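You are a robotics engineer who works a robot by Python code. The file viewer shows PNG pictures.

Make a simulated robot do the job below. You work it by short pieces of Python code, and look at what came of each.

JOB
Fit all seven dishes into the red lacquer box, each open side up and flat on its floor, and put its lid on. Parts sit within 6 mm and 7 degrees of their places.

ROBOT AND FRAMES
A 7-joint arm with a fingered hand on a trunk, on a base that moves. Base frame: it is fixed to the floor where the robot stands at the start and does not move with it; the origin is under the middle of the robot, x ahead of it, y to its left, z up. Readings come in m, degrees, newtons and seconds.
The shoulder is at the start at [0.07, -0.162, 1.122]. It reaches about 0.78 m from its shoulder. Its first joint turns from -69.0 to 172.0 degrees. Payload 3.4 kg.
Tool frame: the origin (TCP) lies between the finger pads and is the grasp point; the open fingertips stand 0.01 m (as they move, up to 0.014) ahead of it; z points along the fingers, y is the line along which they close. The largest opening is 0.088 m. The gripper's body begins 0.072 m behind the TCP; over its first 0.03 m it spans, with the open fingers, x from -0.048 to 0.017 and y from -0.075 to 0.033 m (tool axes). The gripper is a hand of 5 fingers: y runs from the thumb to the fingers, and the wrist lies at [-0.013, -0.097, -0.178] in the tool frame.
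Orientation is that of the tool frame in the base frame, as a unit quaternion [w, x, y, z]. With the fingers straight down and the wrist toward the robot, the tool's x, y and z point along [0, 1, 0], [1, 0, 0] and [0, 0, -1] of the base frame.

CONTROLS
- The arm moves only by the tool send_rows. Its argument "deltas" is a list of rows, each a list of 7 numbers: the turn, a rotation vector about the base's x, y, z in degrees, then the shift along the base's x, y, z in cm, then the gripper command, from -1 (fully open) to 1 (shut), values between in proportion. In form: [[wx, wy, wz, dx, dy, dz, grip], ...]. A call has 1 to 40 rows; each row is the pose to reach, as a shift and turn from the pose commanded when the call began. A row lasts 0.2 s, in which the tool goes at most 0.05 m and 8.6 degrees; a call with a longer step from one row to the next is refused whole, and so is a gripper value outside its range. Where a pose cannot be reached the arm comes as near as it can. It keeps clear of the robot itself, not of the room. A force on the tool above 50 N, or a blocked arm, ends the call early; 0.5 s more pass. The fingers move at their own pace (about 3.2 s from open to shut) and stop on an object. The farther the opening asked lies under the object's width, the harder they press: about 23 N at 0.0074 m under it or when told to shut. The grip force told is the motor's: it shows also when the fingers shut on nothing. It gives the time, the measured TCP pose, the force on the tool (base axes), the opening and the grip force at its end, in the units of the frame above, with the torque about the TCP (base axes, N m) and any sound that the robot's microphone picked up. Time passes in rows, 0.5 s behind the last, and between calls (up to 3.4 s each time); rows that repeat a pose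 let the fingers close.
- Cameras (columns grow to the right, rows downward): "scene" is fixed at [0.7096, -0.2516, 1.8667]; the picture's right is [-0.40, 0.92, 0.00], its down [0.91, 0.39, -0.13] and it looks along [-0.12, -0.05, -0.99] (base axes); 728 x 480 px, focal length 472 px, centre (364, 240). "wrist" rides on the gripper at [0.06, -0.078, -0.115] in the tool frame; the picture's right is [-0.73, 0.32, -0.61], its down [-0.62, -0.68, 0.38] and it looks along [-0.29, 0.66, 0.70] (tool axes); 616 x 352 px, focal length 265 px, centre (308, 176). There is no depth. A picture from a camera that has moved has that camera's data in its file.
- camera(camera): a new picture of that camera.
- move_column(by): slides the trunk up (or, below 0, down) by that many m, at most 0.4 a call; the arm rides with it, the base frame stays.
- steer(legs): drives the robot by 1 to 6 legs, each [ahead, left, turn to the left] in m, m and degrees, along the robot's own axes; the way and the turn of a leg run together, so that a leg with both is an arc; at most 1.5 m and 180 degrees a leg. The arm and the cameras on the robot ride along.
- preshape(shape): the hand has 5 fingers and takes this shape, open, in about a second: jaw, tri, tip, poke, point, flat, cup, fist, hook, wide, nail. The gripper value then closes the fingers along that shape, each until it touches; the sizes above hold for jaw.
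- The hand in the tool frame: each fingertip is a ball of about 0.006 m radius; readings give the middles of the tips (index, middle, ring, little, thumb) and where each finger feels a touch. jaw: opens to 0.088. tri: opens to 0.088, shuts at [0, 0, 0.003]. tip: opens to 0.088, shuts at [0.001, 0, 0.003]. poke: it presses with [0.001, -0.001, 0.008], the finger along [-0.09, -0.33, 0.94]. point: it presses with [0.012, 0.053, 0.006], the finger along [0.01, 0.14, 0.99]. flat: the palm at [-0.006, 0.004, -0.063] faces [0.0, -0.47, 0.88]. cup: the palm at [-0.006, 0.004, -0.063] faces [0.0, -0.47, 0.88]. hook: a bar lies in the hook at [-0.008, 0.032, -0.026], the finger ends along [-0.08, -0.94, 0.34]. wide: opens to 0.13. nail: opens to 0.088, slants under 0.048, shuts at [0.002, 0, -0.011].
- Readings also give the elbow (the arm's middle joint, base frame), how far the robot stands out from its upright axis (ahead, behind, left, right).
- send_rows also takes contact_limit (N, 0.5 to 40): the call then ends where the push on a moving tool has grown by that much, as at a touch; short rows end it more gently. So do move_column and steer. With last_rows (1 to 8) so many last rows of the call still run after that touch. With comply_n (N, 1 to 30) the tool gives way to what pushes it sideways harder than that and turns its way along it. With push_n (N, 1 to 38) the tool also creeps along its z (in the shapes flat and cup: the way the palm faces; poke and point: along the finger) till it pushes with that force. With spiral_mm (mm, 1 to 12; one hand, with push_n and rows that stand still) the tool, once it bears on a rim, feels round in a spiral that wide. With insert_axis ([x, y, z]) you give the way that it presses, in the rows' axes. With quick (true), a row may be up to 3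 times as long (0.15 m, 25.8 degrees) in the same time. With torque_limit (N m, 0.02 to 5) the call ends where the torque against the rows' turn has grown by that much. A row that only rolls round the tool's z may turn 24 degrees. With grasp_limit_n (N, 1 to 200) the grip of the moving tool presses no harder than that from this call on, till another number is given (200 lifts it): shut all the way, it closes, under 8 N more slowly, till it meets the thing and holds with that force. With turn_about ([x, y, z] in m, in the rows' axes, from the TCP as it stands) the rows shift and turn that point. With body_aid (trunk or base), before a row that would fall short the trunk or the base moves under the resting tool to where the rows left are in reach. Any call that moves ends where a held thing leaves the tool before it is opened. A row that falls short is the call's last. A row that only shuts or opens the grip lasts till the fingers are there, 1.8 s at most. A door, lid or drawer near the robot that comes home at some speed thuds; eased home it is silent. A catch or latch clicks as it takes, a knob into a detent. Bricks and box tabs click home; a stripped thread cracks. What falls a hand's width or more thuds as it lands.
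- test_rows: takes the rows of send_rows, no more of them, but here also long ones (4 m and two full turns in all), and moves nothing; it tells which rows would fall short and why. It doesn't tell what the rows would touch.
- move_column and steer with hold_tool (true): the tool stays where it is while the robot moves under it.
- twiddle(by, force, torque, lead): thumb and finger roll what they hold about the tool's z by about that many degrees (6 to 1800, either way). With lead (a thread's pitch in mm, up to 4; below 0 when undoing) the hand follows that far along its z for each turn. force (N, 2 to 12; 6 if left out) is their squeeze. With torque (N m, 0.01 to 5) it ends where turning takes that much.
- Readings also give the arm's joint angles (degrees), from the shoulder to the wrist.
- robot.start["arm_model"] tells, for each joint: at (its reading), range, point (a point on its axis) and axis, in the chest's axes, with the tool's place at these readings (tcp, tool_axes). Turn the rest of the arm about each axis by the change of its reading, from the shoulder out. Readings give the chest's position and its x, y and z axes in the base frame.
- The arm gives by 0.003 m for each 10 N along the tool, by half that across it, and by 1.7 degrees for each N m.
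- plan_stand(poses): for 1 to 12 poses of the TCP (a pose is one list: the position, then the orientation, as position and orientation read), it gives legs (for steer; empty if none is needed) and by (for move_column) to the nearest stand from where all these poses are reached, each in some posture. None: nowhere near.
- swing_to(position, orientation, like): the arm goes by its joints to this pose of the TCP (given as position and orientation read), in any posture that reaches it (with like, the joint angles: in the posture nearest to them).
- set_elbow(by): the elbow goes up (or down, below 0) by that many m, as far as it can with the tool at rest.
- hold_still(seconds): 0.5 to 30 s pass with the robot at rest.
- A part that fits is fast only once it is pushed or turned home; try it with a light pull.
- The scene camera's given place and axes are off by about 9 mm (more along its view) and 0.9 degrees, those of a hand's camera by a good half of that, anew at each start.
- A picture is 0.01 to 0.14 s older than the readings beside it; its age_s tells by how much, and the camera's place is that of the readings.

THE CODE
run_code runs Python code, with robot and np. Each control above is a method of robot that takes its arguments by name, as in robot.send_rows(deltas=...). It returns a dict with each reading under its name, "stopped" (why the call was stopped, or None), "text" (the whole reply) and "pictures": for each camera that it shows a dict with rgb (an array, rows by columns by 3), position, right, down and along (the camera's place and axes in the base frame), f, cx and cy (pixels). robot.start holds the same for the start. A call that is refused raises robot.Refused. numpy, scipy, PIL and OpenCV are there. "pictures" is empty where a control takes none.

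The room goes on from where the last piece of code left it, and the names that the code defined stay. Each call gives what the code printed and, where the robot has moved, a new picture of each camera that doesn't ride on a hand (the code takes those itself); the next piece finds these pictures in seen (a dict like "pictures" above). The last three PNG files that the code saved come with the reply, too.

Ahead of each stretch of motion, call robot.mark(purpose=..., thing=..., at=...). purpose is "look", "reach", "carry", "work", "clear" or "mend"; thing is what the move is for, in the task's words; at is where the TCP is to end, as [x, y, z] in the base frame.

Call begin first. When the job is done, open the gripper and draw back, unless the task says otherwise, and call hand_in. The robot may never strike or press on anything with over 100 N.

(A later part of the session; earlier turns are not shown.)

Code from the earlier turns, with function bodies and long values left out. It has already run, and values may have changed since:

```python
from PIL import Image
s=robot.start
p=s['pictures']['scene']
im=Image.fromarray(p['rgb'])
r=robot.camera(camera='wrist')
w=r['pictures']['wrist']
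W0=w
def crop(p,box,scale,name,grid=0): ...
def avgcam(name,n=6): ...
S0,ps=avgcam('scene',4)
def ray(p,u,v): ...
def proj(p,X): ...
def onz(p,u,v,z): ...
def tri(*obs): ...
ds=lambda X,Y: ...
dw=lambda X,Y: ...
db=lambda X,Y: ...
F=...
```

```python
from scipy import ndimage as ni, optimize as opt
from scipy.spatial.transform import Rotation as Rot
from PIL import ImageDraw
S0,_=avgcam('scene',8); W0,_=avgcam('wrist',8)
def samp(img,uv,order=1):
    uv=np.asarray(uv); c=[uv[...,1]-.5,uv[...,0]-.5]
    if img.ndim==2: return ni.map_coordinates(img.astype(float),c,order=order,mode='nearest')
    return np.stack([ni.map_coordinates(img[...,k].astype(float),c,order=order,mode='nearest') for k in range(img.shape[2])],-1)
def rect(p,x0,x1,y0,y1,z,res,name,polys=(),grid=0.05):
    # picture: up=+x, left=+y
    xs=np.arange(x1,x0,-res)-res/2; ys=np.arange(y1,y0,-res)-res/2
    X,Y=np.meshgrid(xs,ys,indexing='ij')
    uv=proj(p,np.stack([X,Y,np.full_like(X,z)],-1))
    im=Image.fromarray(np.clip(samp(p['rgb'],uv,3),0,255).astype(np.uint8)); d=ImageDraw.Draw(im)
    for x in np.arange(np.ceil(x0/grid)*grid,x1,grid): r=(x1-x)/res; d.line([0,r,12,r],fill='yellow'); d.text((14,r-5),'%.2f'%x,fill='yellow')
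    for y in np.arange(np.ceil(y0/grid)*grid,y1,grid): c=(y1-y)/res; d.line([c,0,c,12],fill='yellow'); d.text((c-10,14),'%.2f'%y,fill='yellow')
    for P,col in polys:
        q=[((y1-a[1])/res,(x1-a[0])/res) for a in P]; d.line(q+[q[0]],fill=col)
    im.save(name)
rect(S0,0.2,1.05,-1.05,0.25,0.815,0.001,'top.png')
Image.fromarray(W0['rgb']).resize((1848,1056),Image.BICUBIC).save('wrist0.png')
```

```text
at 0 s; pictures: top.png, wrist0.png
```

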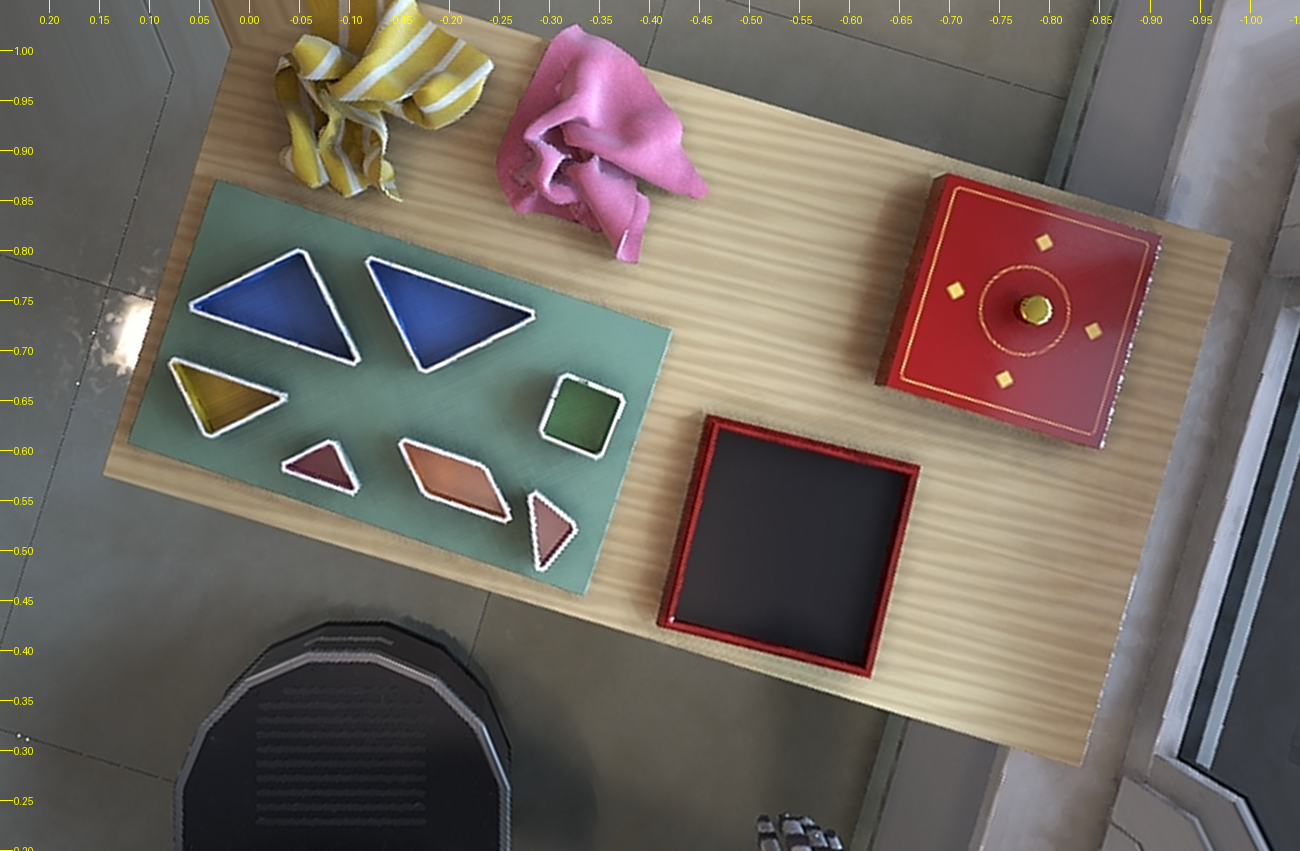

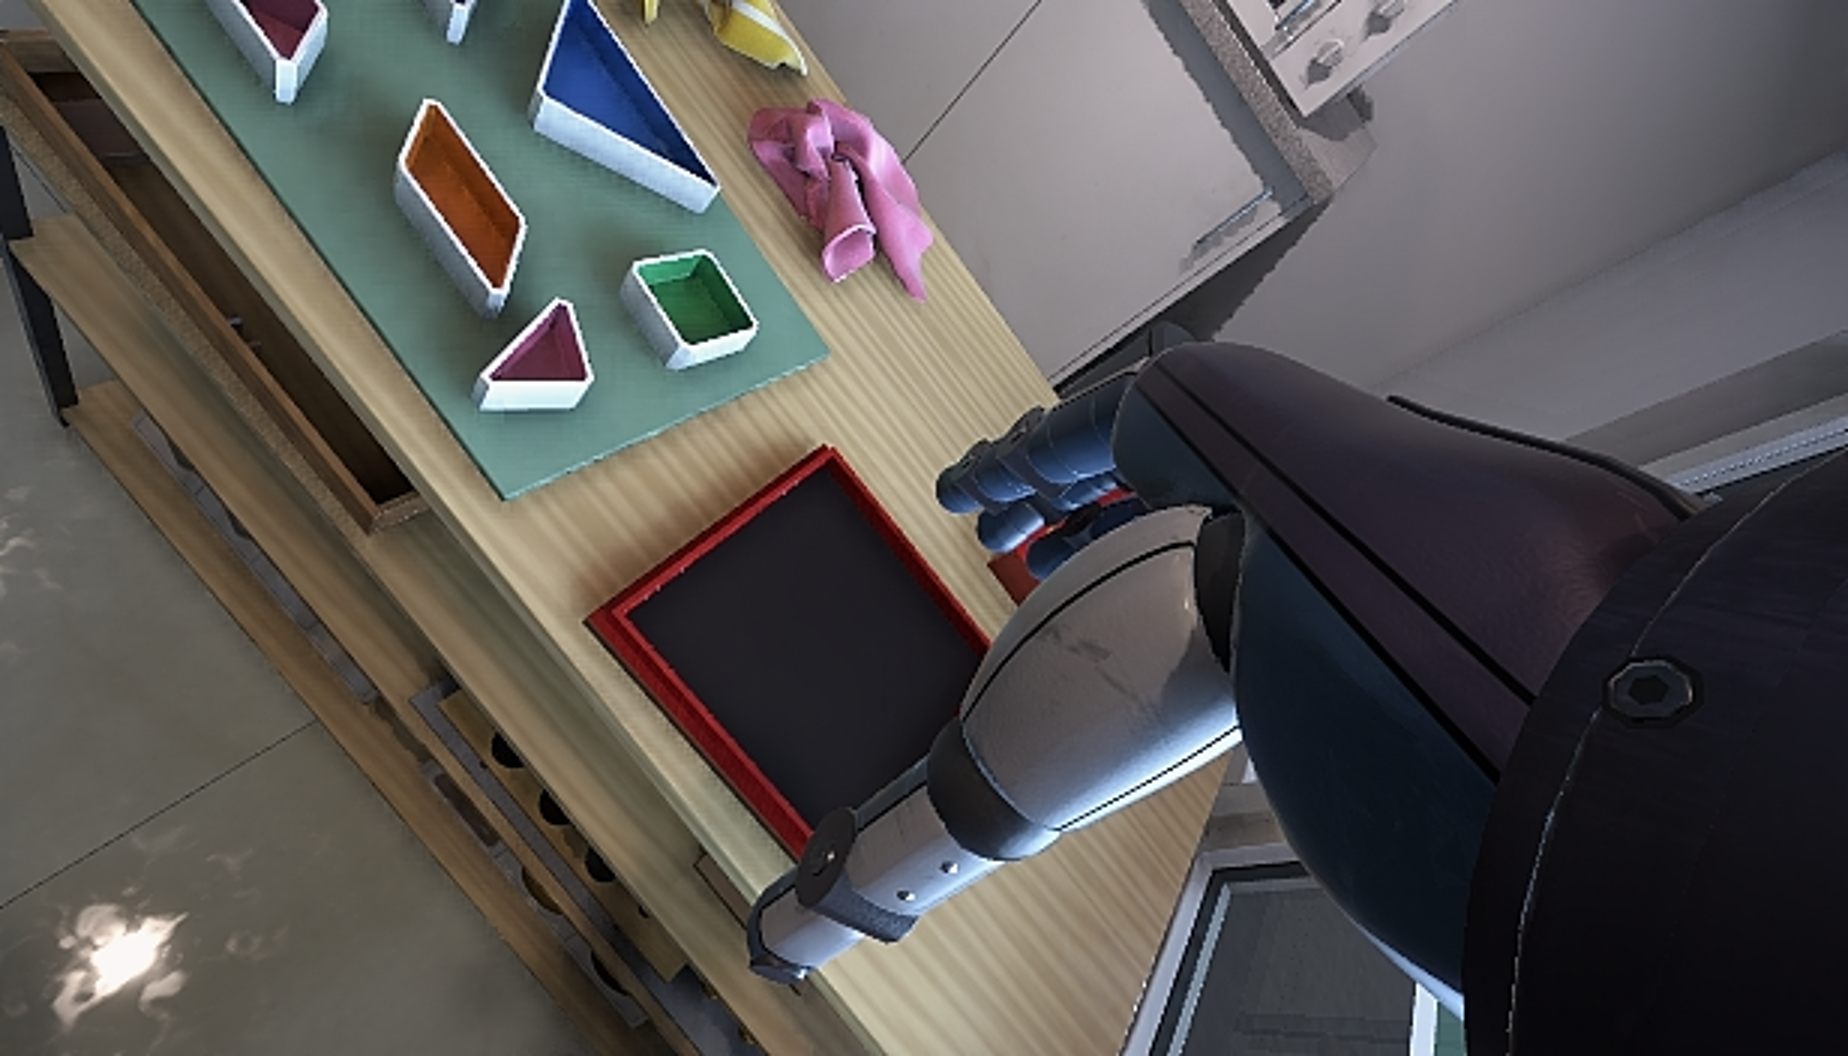

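```python
lib=r'''
import numpy as np, cv2
from scipy import ndimage as ni, optimize as opt
from scipy.spatial.transform import Rotation as Rot
from PIL import Image, ImageDraw
def R2(a):
    a=np.radians(a); c,s=np.cos(a),np.sin(a); return np.array([[c,-s],[s,c]])
def inset(Q,g):
    n=len(Q); E=np.roll(Q,-1,0)-Q; E=E/np.linalg.norm(E,axis=1)[:,None]; N=np.stack([-E[:,1],E[:,0]],1)
    Np=np.roll(N,1,0); return Q+g*(N+Np)/(1+(N*Np).sum(1))[:,None]
def chamfer(Q,c):
    out=[];n=len(Q)
    for i in range(n):
        a=Q[i-1]-Q[i];b=Q[(i+1)%n]-Q[i]
        out+=[Q[i]+c*a/np.linalg.norm(a),Q[i]+c*b/np.linalg.norm(b)]
    return np.array(out)
KIND={'L1':'L','L2':'L','M':'M','S1':'S','S2':'S','Q':'Q','P':'P'}
def shape(kind,P):
    # ccw, centred on the centroid; edge 0 lies along local +x at local -y
    if kind in 'LMS':
        h=P['h'+kind]; return np.array([[-h,-h/3],[h,-h/3],[0,2*h/3]])
    if kind=='Q':
        a=P['aQ']/2; return np.array([[-a,-a],[a,-a],[a,a],[-a,a]])
    if kind=='P':
        b=P['bP']/2;h=P['hP']/2; return np.array([[-b+h,-h],[b+h,-h],[b-h,h],[-b-h,h]])
def place(Q,P,k): return Q@R2(P[k+'.a']).T+np.array([P[k+'.x'],P[k+'.y']])
def rectp(a,b): return np.array([[-a,-b],[a,-b],[a,b],[-a,b]])/2
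def z3(Q,z): return np.concatenate([Q,np.full((len(Q),1),z)],1)
def cam(v,P):
    p=v['pic']; t=v['type']; M=np.stack([p['right'],p['down'],p['along']],1)
    if 'M' not in v:
        U,_,Vt=np.linalg.svd(M); v['M']=U@Vt
    M=v['M']
    rv=np.array([P[t+'.r%d'%i] for i in range(3)]); tv=np.array([P[t+'.t%d'%i] for i in range(3)])
    n=v['name']
    if n+'.r0' in P:
        rv=rv+np.array([P[n+'.r%d'%i] for i in range(3)]); tv=tv+np.array([P[n+'.t%d'%i] for i in range(3)])
    M2=M@cv2.Rodrigues(np.radians(rv))[0]
    return dict(rgb=p['rgb'],position=p['position']+M@tv,right=M2[:,0],down=M2[:,1],along=M2[:,2],f=p['f']*(1+P[t+'.f']),cx=p['cx'],cy=p['cy'],k=P[t+'.k'])
def proj(p,X):
    X=np.asarray(X,float); d=X-p['position']; z=d@p['along']; x=(d@p['right'])/z; y=(d@p['down'])/z
    s=1+p.get('k',0)*(x*x+y*y)
    return np.stack([p['cx']+p['f']*x*s,p['cy']+p['f']*y*s],-1)
def undist(p,uv):
    uv=np.asarray(uv,float); xd=(uv[...,0]-p['cx'])/p['f']; yd=(uv[...,1]-p['cy'])/p['f']; x,y=xd,yd
    if p.get('k',0):
        for i in range(5): s=1+p['k']*(x*x+y*y); x,y=xd/s,yd/s
    return x,y
def ray(p,u,v):
    x,y=undist(p,[u,v]); d=p['along']+p['right']*x+p['down']*y
    return np.array(p['position']),d/np.linalg.norm(d)
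def prism(Q,z0,z1,C,T=None):
    # silhouette edges of an upright prism seen from C (T maps local to world)
    out=[]
    for i in range(len(Q)):
        a,b=Q[i],Q[(i+1)%len(Q)]; n=np.array([b[1]-a[1],a[0]-b[0]])
        out.append((a,b,(C[:2]-a)@n>0))
    return out
def pose3(P,k,z):
    Rm=np.eye(3); Rm[:2,:2]=R2(P[k+'.a'])
    if k+'.rx' in P: Rm=cv2.Rodrigues(np.radians([P[k+'.rx'],P[k+'.ry'],0.]))[0]@Rm
    return Rm,np.array([P[k+'.x'],P[k+'.y'],P.get(k+'.z',z)])
def edges(obj,P,C,face=None):
    # name -> (A,B,channel,sign (outward gradient), trim, bias name); origin of dishes: centroid at rim level
    E={}; base=obj.split('@')[0]
    def add(nm,Q,z0,z1,Rm,t,ch,sg,trim,bias,only=None):
        Cl=Rm.T@(C-t)
        for i,(a,b,f) in enumerate(prism(Q,z0,z1,Cl)):
            key=obj+':'+nm+str(i)
            if face is not None:
                if key not in face: continue
                f=face[key]
            if only is not None and f!=only: continue
            z=z0 if f else z1
            E[key]=(Rm@np.array([a[0],a[1],z])+t,Rm@np.array([b[0],b[1],z])+t,ch,sg,trim,bias,f)
    if base in KIND:
        zb=P['zt']+(P['floor'] if obj.endswith('@box') else P['mat'])
        Rm,t=pose3(P,obj,zb+P['H']); Q=shape(KIND[base],P)
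        add('o',Q,-P['H'],0,Rm,t,'min',-1,0.012,('bw',1))
        add('i',inset(Q,P['wall']),0,0,Rm,t,'min',1,0.008,('bw',-1))
    elif base=='box':
        Rm,t=pose3(P,obj,P['zt']); Q=rectp(P['bo'],P['bo']); I=rectp(P['bi'],P['bi'])
        add('o',Q,0,P['bH'],Rm,t,'g',1,0.008,('bb',1))
        add('i',I,P['bH'],P['bH'],Rm,t,'r',1,0.008,None)
        add('f',I,P['floor'],P['floor'],Rm,t,'red',1,0.01,None,only=False)
    elif base=='lid':
        Rm,t=pose3(P,obj,P['zt']+P['lH']); Q=rectp(P['lo'],P['lo'])
        add('o',Q,-P['lH'],0,Rm,t,'g',1,0.008,('bb',1))
        add('g',rectp(P['lg'],P['lg']),0,0,Rm,t,'g',0,0.01,None)
    elif base=='mat':
        Rm,t=pose3(P,obj,P['zt']); add('o',rectp(P['mw'],P['ml']),0,P['mat'],Rm,t,'r-g',1,0.01,None)
    elif base=='tab':
        Rm,t=pose3(P,obj,P['zt']); add('o',rectp(P['tw'],P['tl']),0,0,Rm,t,'r-b',-1,0.02,None,only=False)
    return E
def chan(v,ch):
    c=v.setdefault('ch',{})
    if ch not in c:
        I=v['pic']['rgb'].astype(float); r,g,b=I[...,0],I[...,1],I[...,2]
        im={'min':lambda:I.min(2),'g':lambda:g,'r':lambda:r,'red':lambda:200*(r-g)/(r+g+30),'r-g':lambda:2*(r-g),'r-b':lambda:1.5*r-b}[ch]()
        c[ch]=ni.spline_filter(im,3)
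    return c[ch]
def measure(v,P,w=2.5,step=1.5,thr=10):
    c=cam(v,P); obs={}; Hh,Ww=c['rgb'].shape[:2]
    for obj in v['objs']:
        for key,(A,B,ch,sg,trim,bias,f) in edges(obj,P,c['position']).items():
            if any(key==s or (s.endswith('*') and key.startswith(s[:-1])) for s in v.get('skip',())): continue
            L=np.linalg.norm(B-A); e=(B-A)/L; A2,B2=A+e*trim,B-e*trim
            if L<2.2*trim: continue
            X=A2+np.linspace(0,1,400)[:,None]*(B2-A2); X=X[(X-c['position'])@c['along']>0.03]
            if len(X)<3: continue
            uv=proj(c,X); ok=(uv[:,0]>4)&(uv[:,0]<Ww-4)&(uv[:,1]>4)&(uv[:,1]<Hh-4); X=X[ok];uv=uv[ok]
            if len(X)<3: continue
            s=np.r_[0,np.cumsum(np.linalg.norm(np.diff(uv,axis=0),axis=1))]
            idx=np.unique(np.searchsorted(s,np.arange(0,s[-1],step))); X=X[idx];uv=uv[idx]
            if len(X)<3: continue
            tt=proj(c,X+e*1e-4)-uv; tt/=np.linalg.norm(tt,axis=1)[:,None]; n=np.stack([-tt[:,1],tt[:,0]],1)
            ok=np.ones(len(X),bool)
            if v.get('mask') is not None: ok&=~v['mask'][uv[:,1].astype(int),uv[:,0].astype(int)]
            if v.get('vis') is not None: ok&=v['vis'](v,P,c,key,X,uv,n)
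            uv=uv[ok];n=n[ok]
            if len(uv)<3: continue
            ds=np.arange(-w-1,w+1.01,0.1); G=uv[:,None]+ds[None,:,None]*n[:,None]
            pr=ni.map_coordinates(chan(v,ch),[G[...,1]-.5,G[...,0]-.5],order=3,prefilter=False,mode='nearest')
            g=sg*ni.gaussian_filter1d(pr,4,axis=1,order=1)*10 if sg else ni.gaussian_filter1d(pr,4,axis=1)-pr.mean(1)[:,None]
            g=g[:,10:-10]; j=g.argmax(1); ok=(j>0)&(j<g.shape[1]-1)&(g.max(1)>thr)
            if ok.sum()>=3: obs[key]=((uv+ds[10:-10][j][:,None]*n)[ok],f)
    v['obs']=obs
def vres(v,P,detail=False):
    c=cam(v,P); out={}; face={k:o[1] for k,o in v['obs'].items()}; E={}
    for obj in v['objs']: E.update(edges(obj,P,c['position'],face))
    M=np.stack([c['right'],c['down'],c['along']])
    for key,(pts,f) in v['obs'].items():
        A,B,ch,sg,trim,bias,f=E[key]; a=M@(A-c['position']); b=M@(B-c['position'])
        l=np.array([a[1]*b[2]-a[2]*b[1],a[2]*b[0]-a[0]*b[2],a[0]*b[1]-a[1]*b[0]]); l/=np.hypot(l[0],l[1])
        x,y=undist(c,pts); r=(l[0]*x+l[1]*y+l[2])*c['f']
        if bias: r=r-bias[1]*P[v['type']+'.'+bias[0]]
        out[key]=r
    if detail: return out
    rs=[np.zeros(0)]
    for r in out.values():
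        q=np.sign(r)*0.5*np.sqrt(np.log1p((r/0.5)**2))
        rs.append(q/0.2*np.sqrt(min(1,(2+len(r)/25)/len(r))))
    for fn,uv,sig in v.get('pts',()): rs.append((proj(c,fn(P))-np.array(uv))/sig)
    return np.concatenate(rs)
def solve(views,P,free,prior,extra=None,iters=6,verbose=True):
    free=list(free); sc=np.array([1e-3 if (k.split('.')[-1] in('a','r0','r1','r2','rx','ry','bw','bb')) else 1e-5 for k in free])
    def uses(v,k):
        if '.' not in k: return True
        o=k.split('.')[0]; return o in v['objs'] or o==v['type'] or o==v['name'] or o in v.get('dep',())
    def pri(P): return np.concatenate([[(P[k]-prior[k][0])/prior[k][1] for k in free if k in prior],extra(P) if extra else []])
    for it in range(iters):
        r0=[vres(v,P) for v in views]+[pri(P)]; off=np.cumsum([0]+[len(r) for r in r0]); J=np.zeros((off[-1],len(free)))
        for j,k in enumerate(free):
            Q=dict(P);Q[k]+=sc[j]
            for i,v in enumerate(views):
                if uses(v,k): J[off[i]:off[i+1],j]=vres(v,Q)-r0[i]
            J[off[-2]:,j]=pri(Q)-r0[-1]
        r=np.concatenate(r0); Hs=J.T@J+1e-8*np.eye(len(free)); d=-np.linalg.solve(Hs,J.T@r)
        for al in(1,.5,.25,.1,0):
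            Q=dict(P)
            for j,k in enumerate(free): Q[k]+=al*d[j]*sc[j]
            c1=sum((vres(v,Q)**2).sum() for v in views)+(pri(Q)**2).sum()
            if c1<=r@r: break
        P.update(Q)
        if r@r-c1<0.01: break
    sd=dict(zip(free,np.sqrt(np.diag(np.linalg.inv(Hs)))*sc))
    if verbose: print('cost',round(c1,1))
    return sd
def overlay(v,P,name,box=None,scale=3,pts=True):
    c=cam(v,P); im=Image.fromarray(c['rgb']); box=box or (0,0,im.width,im.height)
    im=im.crop(box); im=im.resize((im.width*scale,im.height*scale),Image.BICUBIC); d=ImageDraw.Draw(im); o=np.array(box[:2])
    for obj in v['objs']:
        for key,e in edges(obj,P,c['position']).items():
            X=e[0]+np.linspace(0,1,30)[:,None]*(e[1]-e[0]); X=X[(X-c['position'])@c['along']>0.05]
            if len(X)>1: d.line([tuple(q) for q in (proj(c,X)-o)*scale],fill=(0,255,255))
    if pts:
        for key,(p,f) in v.get('obs',{}).items():
            for q in (p-o)*scale: d.ellipse([q[0]-1,q[1]-1,q[0]+1,q[1]+1],fill=(255,0,255))
    im.save(name)
'''
open('lib.py','w').write(lib); exec(lib)
P={'zt':0.79,'mat':0.002,'floor':0.004,'H':0.026,'wall':0.003,'hL':0.092,'hM':0.063,'hS':0.043,'aQ':0.066,'bP':0.092,'hP':0.045,
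'bo':0.212,'bi':0.198,'bH':0.02,'lo':0.222,'lH':0.035,'lg':0.198,'mw':0.283,'ml':0.49,'tw':0.56,'tl':1.045}
for t in('scene','wrist'):
    for k in('r0','r1','r2','t0','t1','t2','f','k','bw','bb'): P[t+'.'+k]=0.
tp=lambda c,r:np.array([1.05-r/1000,0.25-c/1000])
def initpoly(k,pts):
    Q=shape(KIND[k],P); X=np.array([tp(*p) for p in pts]); m=X.mean(0); Y=X-m
    P[k+'.a']=np.degrees(np.arctan2((Q[:,0]*Y[:,1]-Q[:,1]*Y[:,0]).sum(),(Q*Y).sum())); P[k+'.x'],P[k+'.y']=m
initpoly('L1',[(540,315),(363,254),(424,375)]); initpoly('L2',[(185,306),(363,367),(303,247)])
initpoly('M',[(292,397),(167,355),(209,439)]); initpoly('S2',[(278,468),(361,496),(335,438)])
initpoly('S1',[(528,486),(538,576),(579,528)]); initpoly('Q',[(538,436),(600,461),(627,398),(564,372)])
initpoly('P',[(424,495),(514,524),(486,466),(397,437)])
def initrect(k,c,r,z,a):
    X=onz(S0,*proj(S0,np.r_[tp(c,r),0.815]),z); P[k+'.x'],P[k+'.y']=X[:2]; P[k+'.a']=a
initrect('box',791,546,0.81,-13.4); initrect('lid',1025,311,0.825,-16); initrect('mat',400,387,0.792,-18.3); initrect('tab',668,357,0.79,-16.2)
vS={'name':'s0','type':'scene','pic':S0,'objs':list(KIND)+['box','lid','mat','tab'],'skip':['box:f*','lid:o0']}
mW=np.zeros((352,616),np.uint8); cv2.fillPoly(mW,[np.array([(243,325),(246,296),(264,264),(305,245),(320,205),(330,190),(306,165),(315,145),(380,108),(616,100),(616,352),(243,352)])],1)
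vW={'name':'w0','type':'wrist','pic':W0,'objs':['L1','S1','S2','Q','P','box','mat','tab'],'mask':mW>0,'skip':['tab:o0']}
PR={}
for i in range(3):
    PR['scene.r%d'%i]=(0,0.6);PR['scene.t%d'%i]=(0,0.006 if i<2 else 0.012);PR['wrist.r%d'%i]=(0,0.35);PR['wrist.t%d'%i]=(0,0.0035 if i<2 else 0.006)
for t in('scene','wrist'): PR[t+'.bw']=(0.1,0.2);PR[t+'.bb']=(0,0.15);PR[t+'.k']=(0,0.03);PR[t+'.f']=(0,0.005)
PR.update({'mat':(0.002,0.001),'floor':(0.004,0.003),'zt':(0.79,0.02),'wall':(0.003,0.001)})
pk=lambda objs:[o+'.'+k for o in objs for k in 'xya']
for w_ in(3,2):
    measure(vS,P,w=w_); sd=solve([vS],P,pk(vS['objs'])+['hL','hM','hS','aQ','bP','hP','bo','bi','lo','lg','mw','ml','tw','tl','lH','scene.bw','scene.r0','scene.r1','scene.k'],PR)
print({k:(round(P[k],4),round(sd[k],4)) for k in sd})
print({k:(round(r.mean(),2),round(r.std(),2)) for k,r in vres(vS,P,True).items()})
overlay(vS,P,'a.png',(40,20,570,480),3); overlay(vW,P,'b.png',None,3)
```

```text
cost 631.3
cost 342.2
{'L1.x': (np.float64(0.7483), np.float64(0.002)), 'L1.y': (np.float64(-0.1826), np.float64(0.0019)), 'L1.a': (np.float64(71.5578), np.float64(0.1421)), 'L2.x': (np.float64(0.755), np.float64(0.0019)), 'L2.y': (np.float64(-0.0221), np.float64(0.002)), 'L2.a': (np.float64(-108.4655), np.float64(0.1506)), 'M.x': (np.float64(0.6624), np.float64(0.0094)), 'M.y': (np.float64(0.2902), np.float64(0.0698)), 'M.a': (np.float64(72.0186), np.float64(2.0116)), 'S1.x': (np.float64(0.5321), np.float64(0.0021)), 'S1.y': (np.float64(-0.2884), np.float64(0.0019)), 'S1.a': (np.float64(-174.0436), np.float64(0.502)), 'S2.x': (np.float64(0.5949), np.float64(0.002)), 'S2.y': (np.float64(-0.063), np.float64(0.002)), 'S2.a': (np.float64(-108.515), np.float64(0.467)), 'Q.x': (np.float64(0.6464), np.float64(0.002)), 'Q.y': (np.float64(-0.3221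), np.float64(0.0019)), 'Q.a': (np.float64(-111.8116), np.float64(0.4627)), 'P.x': (np.float64(0.5816), np.float64(0.002)), 'P.y': (np.float64(-0.1954), np.float64(0.0019)), 'P.a': (np.float64(-108.2967), np.float64(0.3763)), 'box.x': (np.float64(0.5151), np.float64(0.0021)), 'box.y': (np.float64(-0.5316), np.float64(0.002)), 'box.a': (np.float64(-13.6472), np.float64(0.1029)), 'lid.x': (np.float64(0.7513), np.float64(0.002)), 'lid.y': (np.float64(-0.7574), np.float64(0.0021)), 'lid.a': (np.float64(-16.5801), np.float64(0.0964)), 'mat.x': (np.float64(0.6749), np.float64(0.002)), 'mat.y': (np.float64(-0.1373), np.float64(0.0021)), 'mat.a': (np.float64(-18.4432), np.float64(0.0476)), 'tab.x': (np.float64(0.704), np.float64(0.0021)), 'tab.y': (np.float64(-0.4113), np.float64(0.0022)), 'tab.a': (np.float64(-16.5715), np.float64(0.0212)), 'hL': (np.float64(0.0971), np.float64(0.0002)), 'hM': (np.float64(0.3049), np.float64(0.0662)), 'hS': (np.float64(0.047), np.float64(0.0002)), 'aQ': (np.float64(0.0683), np.float64(0.0002)), 'bP': (np.float64(0.0961), np.float64(0.0008)), 'hP': (np.float64(0.047), np.float64(0.0004)), 'bo': (np.float64(0.2181), np.float64(0.0003)), 'bi': (np.float64(0.1989), np.float64(0.0003)), 'lo': (np.float64(0.2177), np.float64(0.0006)), 'lg': (np.float64(0.1977), np.float64(0.0004)), 'mw': (np.float64(0.286), np.float64(0.0003)), 'ml': (np.float64(0.4941), np.float64(0.0005)), 'tw': (np.float64(0.5595), np.float64(0.0004)), 'tl': (np.float64(1.0411), np.float64(0.0011)), 'lH': (np.float64(0.0392), np.float64(0.0011)), 'scene.bw': (np.float64(0.0585), np.float64(0.0202)), 'scene.r0': (np.float64(-0.8204), np.float64(0.0901)), 'scene.r1': (np.float64(0.2156), np.float64(0.1176)), 'scene.k': (np.float64(-0.0105), np.float64(0.0043))}
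{'L1:o0': (np.float64(0.09), np.float64(0.06)), 'L1:o1': (np.float64(0.09), np.float64(0.1)), 'L1:o2': (np.float64(0.07), np.float64(0.15)), 'L1:i0': (np.float64(-0.06), np.float64(0.09)), 'L1:i1': (np.float64(-0.06), np.float64(0.12)), 'L1:i2': (np.float64(-0.03), np.float64(0.13)), 'L2:o0': (np.float64(0.04), np.float64(0.05)), 'L2:o1': (np.float64(-0.72), np.float64(0.2)), 'L2:o2': (np.float64(0.04), np.float64(0.1)), 'L2:i0': (np.float64(-0.08), np.float64(0.08)), 'L2:i1': (np.float64(0.29), np.float64(0.12)), 'L2:i2': (np.float64(-0.07), np.float64(0.08)), 'M:o0': (np.float64(-0.44), np.float64(0.14)), 'M:o2': (np.float64(-0.23), np.float64(0.17)), 'M:i0': (np.float64(0.35), np.float64(0.08)), 'M:i2': (np.float64(0.17), np.float64(0.05)), 'S1:o0': (np.float64(0.13), np.float64(0.26)), 'S1:o1': (np.float64(0.13), np.float64(0.11)), 'S1:o2': (np.float64(-0.29), np.float64(0.09)), 'S1:i0': (np.float64(-0.26), np.float64(0.26)), 'S1:i1': (np.float64(-0.15), np.float64(0.07)), 'S1:i2': (np.float64(0.24), np.float64(0.09)), 'S2:o0': (np.float64(0.1), np.float64(0.07)), 'S2:o1': (np.float64(-1.14), np.float64(0.55)), 'S2:o2': (np.float64(0.14), np.float64(0.09)), 'S2:i0': (np.float64(-0.07), np.float64(0.1)), 'S2:i1': (np.float64(0.29), np.float64(0.13)), 'S2:i2': (np.float64(-0.13), np.float64(0.14)), 'Q:o0': (np.float64(0.09), np.float64(0.04)), 'Q:o1': (np.float64(0.09), np.float64(0.26)), 'Q:o2': (np.float64(0.35), np.float64(0.12)), 'Q:o3': (np.float64(-0.04), np.float64(0.09)), 'Q:i0': (np.float64(-0.04), np.float64(0.01)), 'Q:i1': (np.float64(-0.08), np.float64(0.06)), 'Q:i2': (np.float64(-0.19), np.float64(0.33)), 'Q:i3': (np.float64(-0.01), np.float64(0.15)), 'P:o0': (np.float64(0.13), np.float64(0.09)), 'P:o1': (np.float64(-0.21), np.float64(0.27)), 'P:o2': (np.float64(-0.47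), np.float64(0.07)), 'P:o3': (np.float64(0.11), np.float64(0.1)), 'P:i0': (np.float64(-0.14), np.float64(0.12)), 'P:i1': (np.float64(0.15), np.float64(0.1)), 'P:i2': (np.float64(0.41), np.float64(0.09)), 'P:i3': (np.float64(-0.12), np.float64(0.15)), 'box:o0': (np.float64(-0.76), np.float64(0.07)), 'box:o1': (np.float64(0.17), np.float64(0.07)), 'box:o2': (np.float64(0.3), np.float64(0.12)), 'box:o3': (np.float64(-0.14), np.float64(0.05)), 'box:i0': (np.float64(0.28), np.float64(0.09)), 'box:i1': (np.float64(-0.18), np.float64(0.19)), 'box:i2': (np.float64(-0.64), np.float64(0.2)), 'box:i3': (np.float64(0.25), np.float64(0.16)), 'lid:o1': (np.float64(0.13), np.float64(0.15)), 'lid:o2': (np.float64(0.07), np.float64(0.25)), 'lid:o3': (np.float64(-0.27), np.float64(0.26)), 'lid:g0': (np.float64(0.03), np.float64(0.06)), 'lid:g1': (np.float64(-0.17), np.float64(0.07)), 'lid:g2': (np.float64(0.0), np.float64(0.06)), 'lid:g3': (np.float64(0.13), np.float64(0.07)), 'mat:o0': (np.float64(0.0), np.float64(0.08)), 'mat:o1': (np.float64(0.0), np.float64(0.11)), 'mat:o2': (np.float64(-0.0), np.float64(0.12)), 'mat:o3': (np.float64(-0.0), np.float64(0.1)), 'tab:o0': (np.float64(-0.05), np.float64(0.36)), 'tab:o1': (np.float64(0.03), np.float64(0.31)), 'tab:o2': (np.float64(-0.06), np.float64(0.5)), 'tab:o3': (np.float64(-0.0), np.float64(0.1))}
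at 0 s; pictures: a.png, b.png
```

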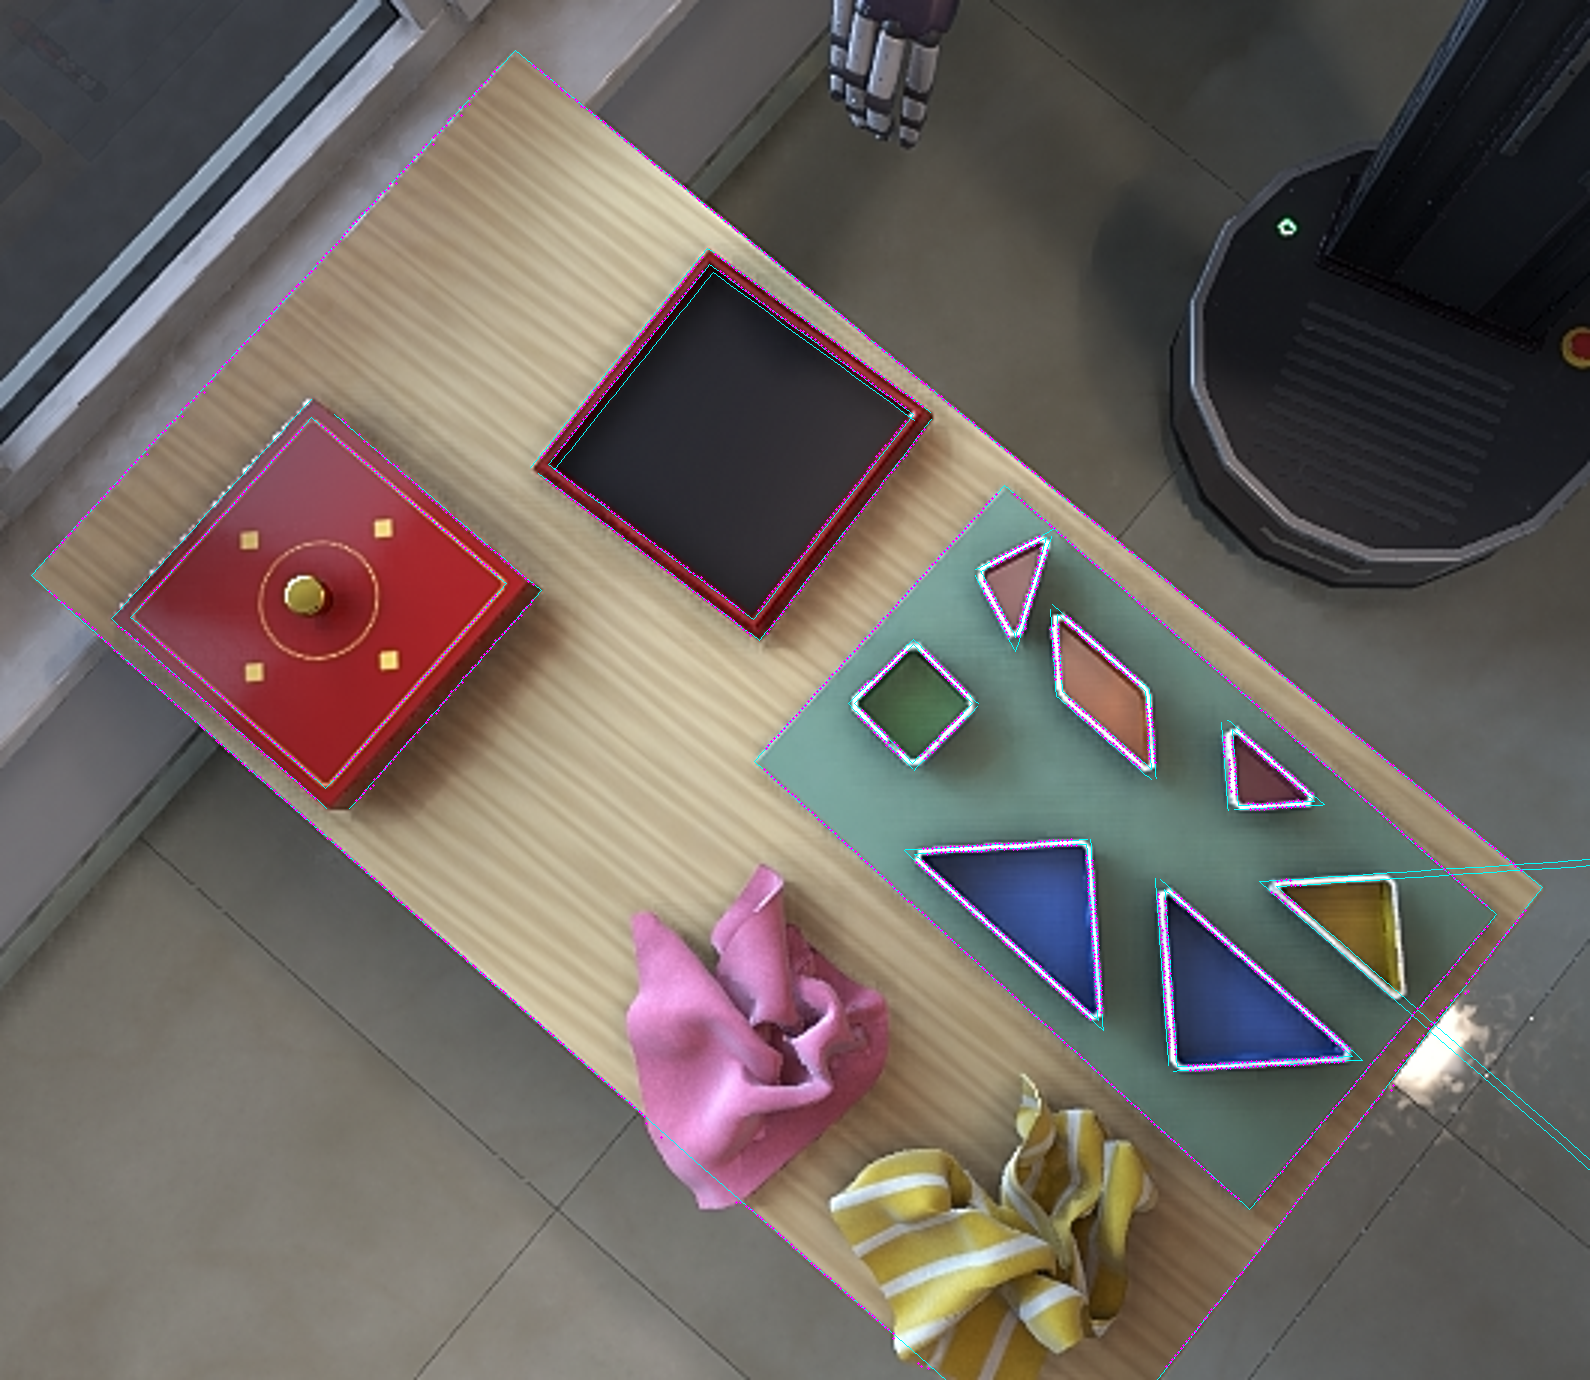

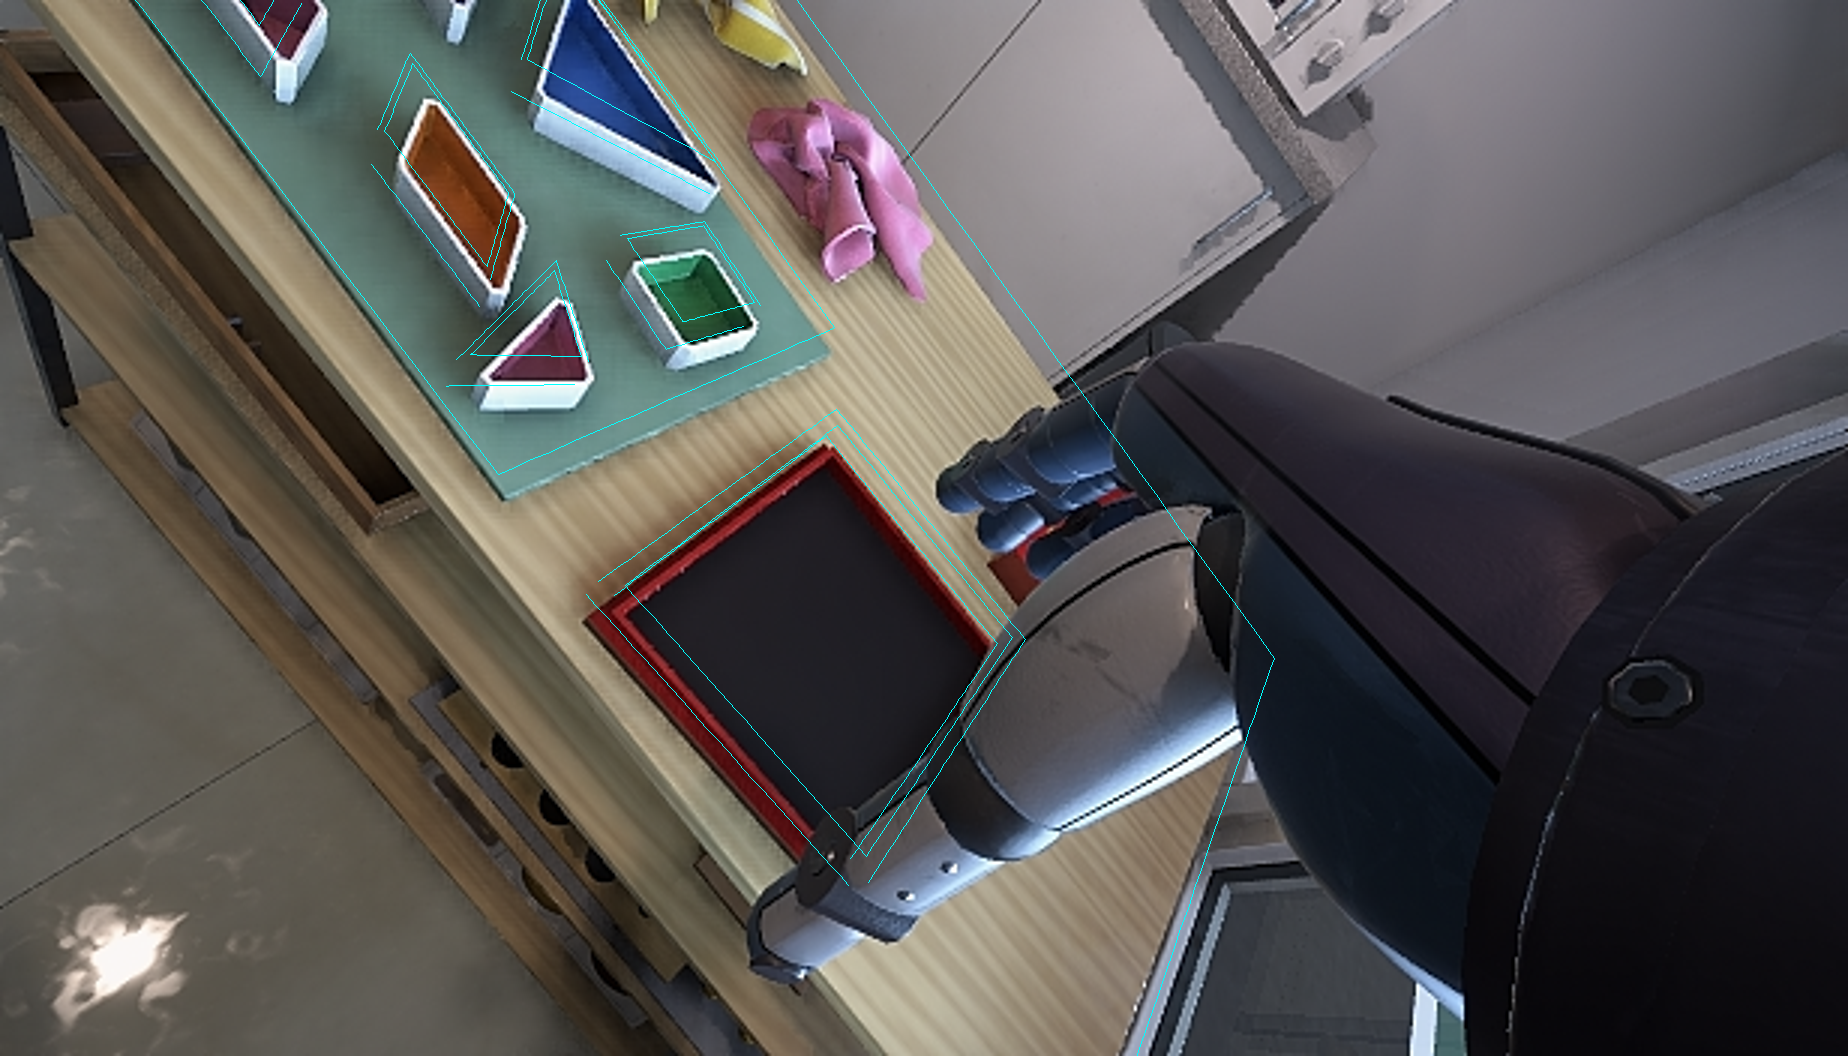

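```python
g=dict(W0); g['rgb']=(255*(W0['rgb']/255.)**0.6).astype(np.uint8)
crop(g,(185,135,345,295),9,'a.png',10)
g=dict(S0); g['rgb']=(255*(S0['rgb']/255.)**0.7).astype(np.uint8)
crop(g,(300,0,390,80),12,'b.png',5)
g=dict(W0); g['rgb']=(255*(W0['rgb']/255.)**0.6).astype(np.uint8)
crop(g,(235,255,325,340),12,'c.png',5)
def tool(r):
    q=r['orientation']; return np.array(r['position']),Rot.from_quat([q[1],q[2],q[3],q[0]]).as_matrix()
t,Rm=tool(robot.start)
ft=np.array(robot.start['fingertips'])@Rm.T+t
print(proj(W0,ft)); print(proj(S0,ft)); print(Rm.T@(W0['position']-t), Rm.T@np.stack([W0['right'],W0['down'],W0['along']],1))
print(robot.camera(camera='wrist').keys())
```

```text
[[320.3899 165.9975]
 [333.1636 178.1642]
 [349.9777 188.5096]
 [379.8953 194.5395]
 [264.7555 318.7166]]
[[342.4875  74.0586]
 [335.1579  72.0434]
 [327.564   68.3009]
 [320.3649  59.3387]
 [362.3632  23.807 ]]
[ 0.0587 -0.0777 -0.1165] [[-0.7261 -0.6243 -0.2884]
 [ 0.3243 -0.6806  0.6569]
 [-0.6064  0.3834  0.6967]]
dict_keys(['stopped', 'text', 'taken', 'pictures'])
at 0 s; pictures: a.png, b.png, c.png
```

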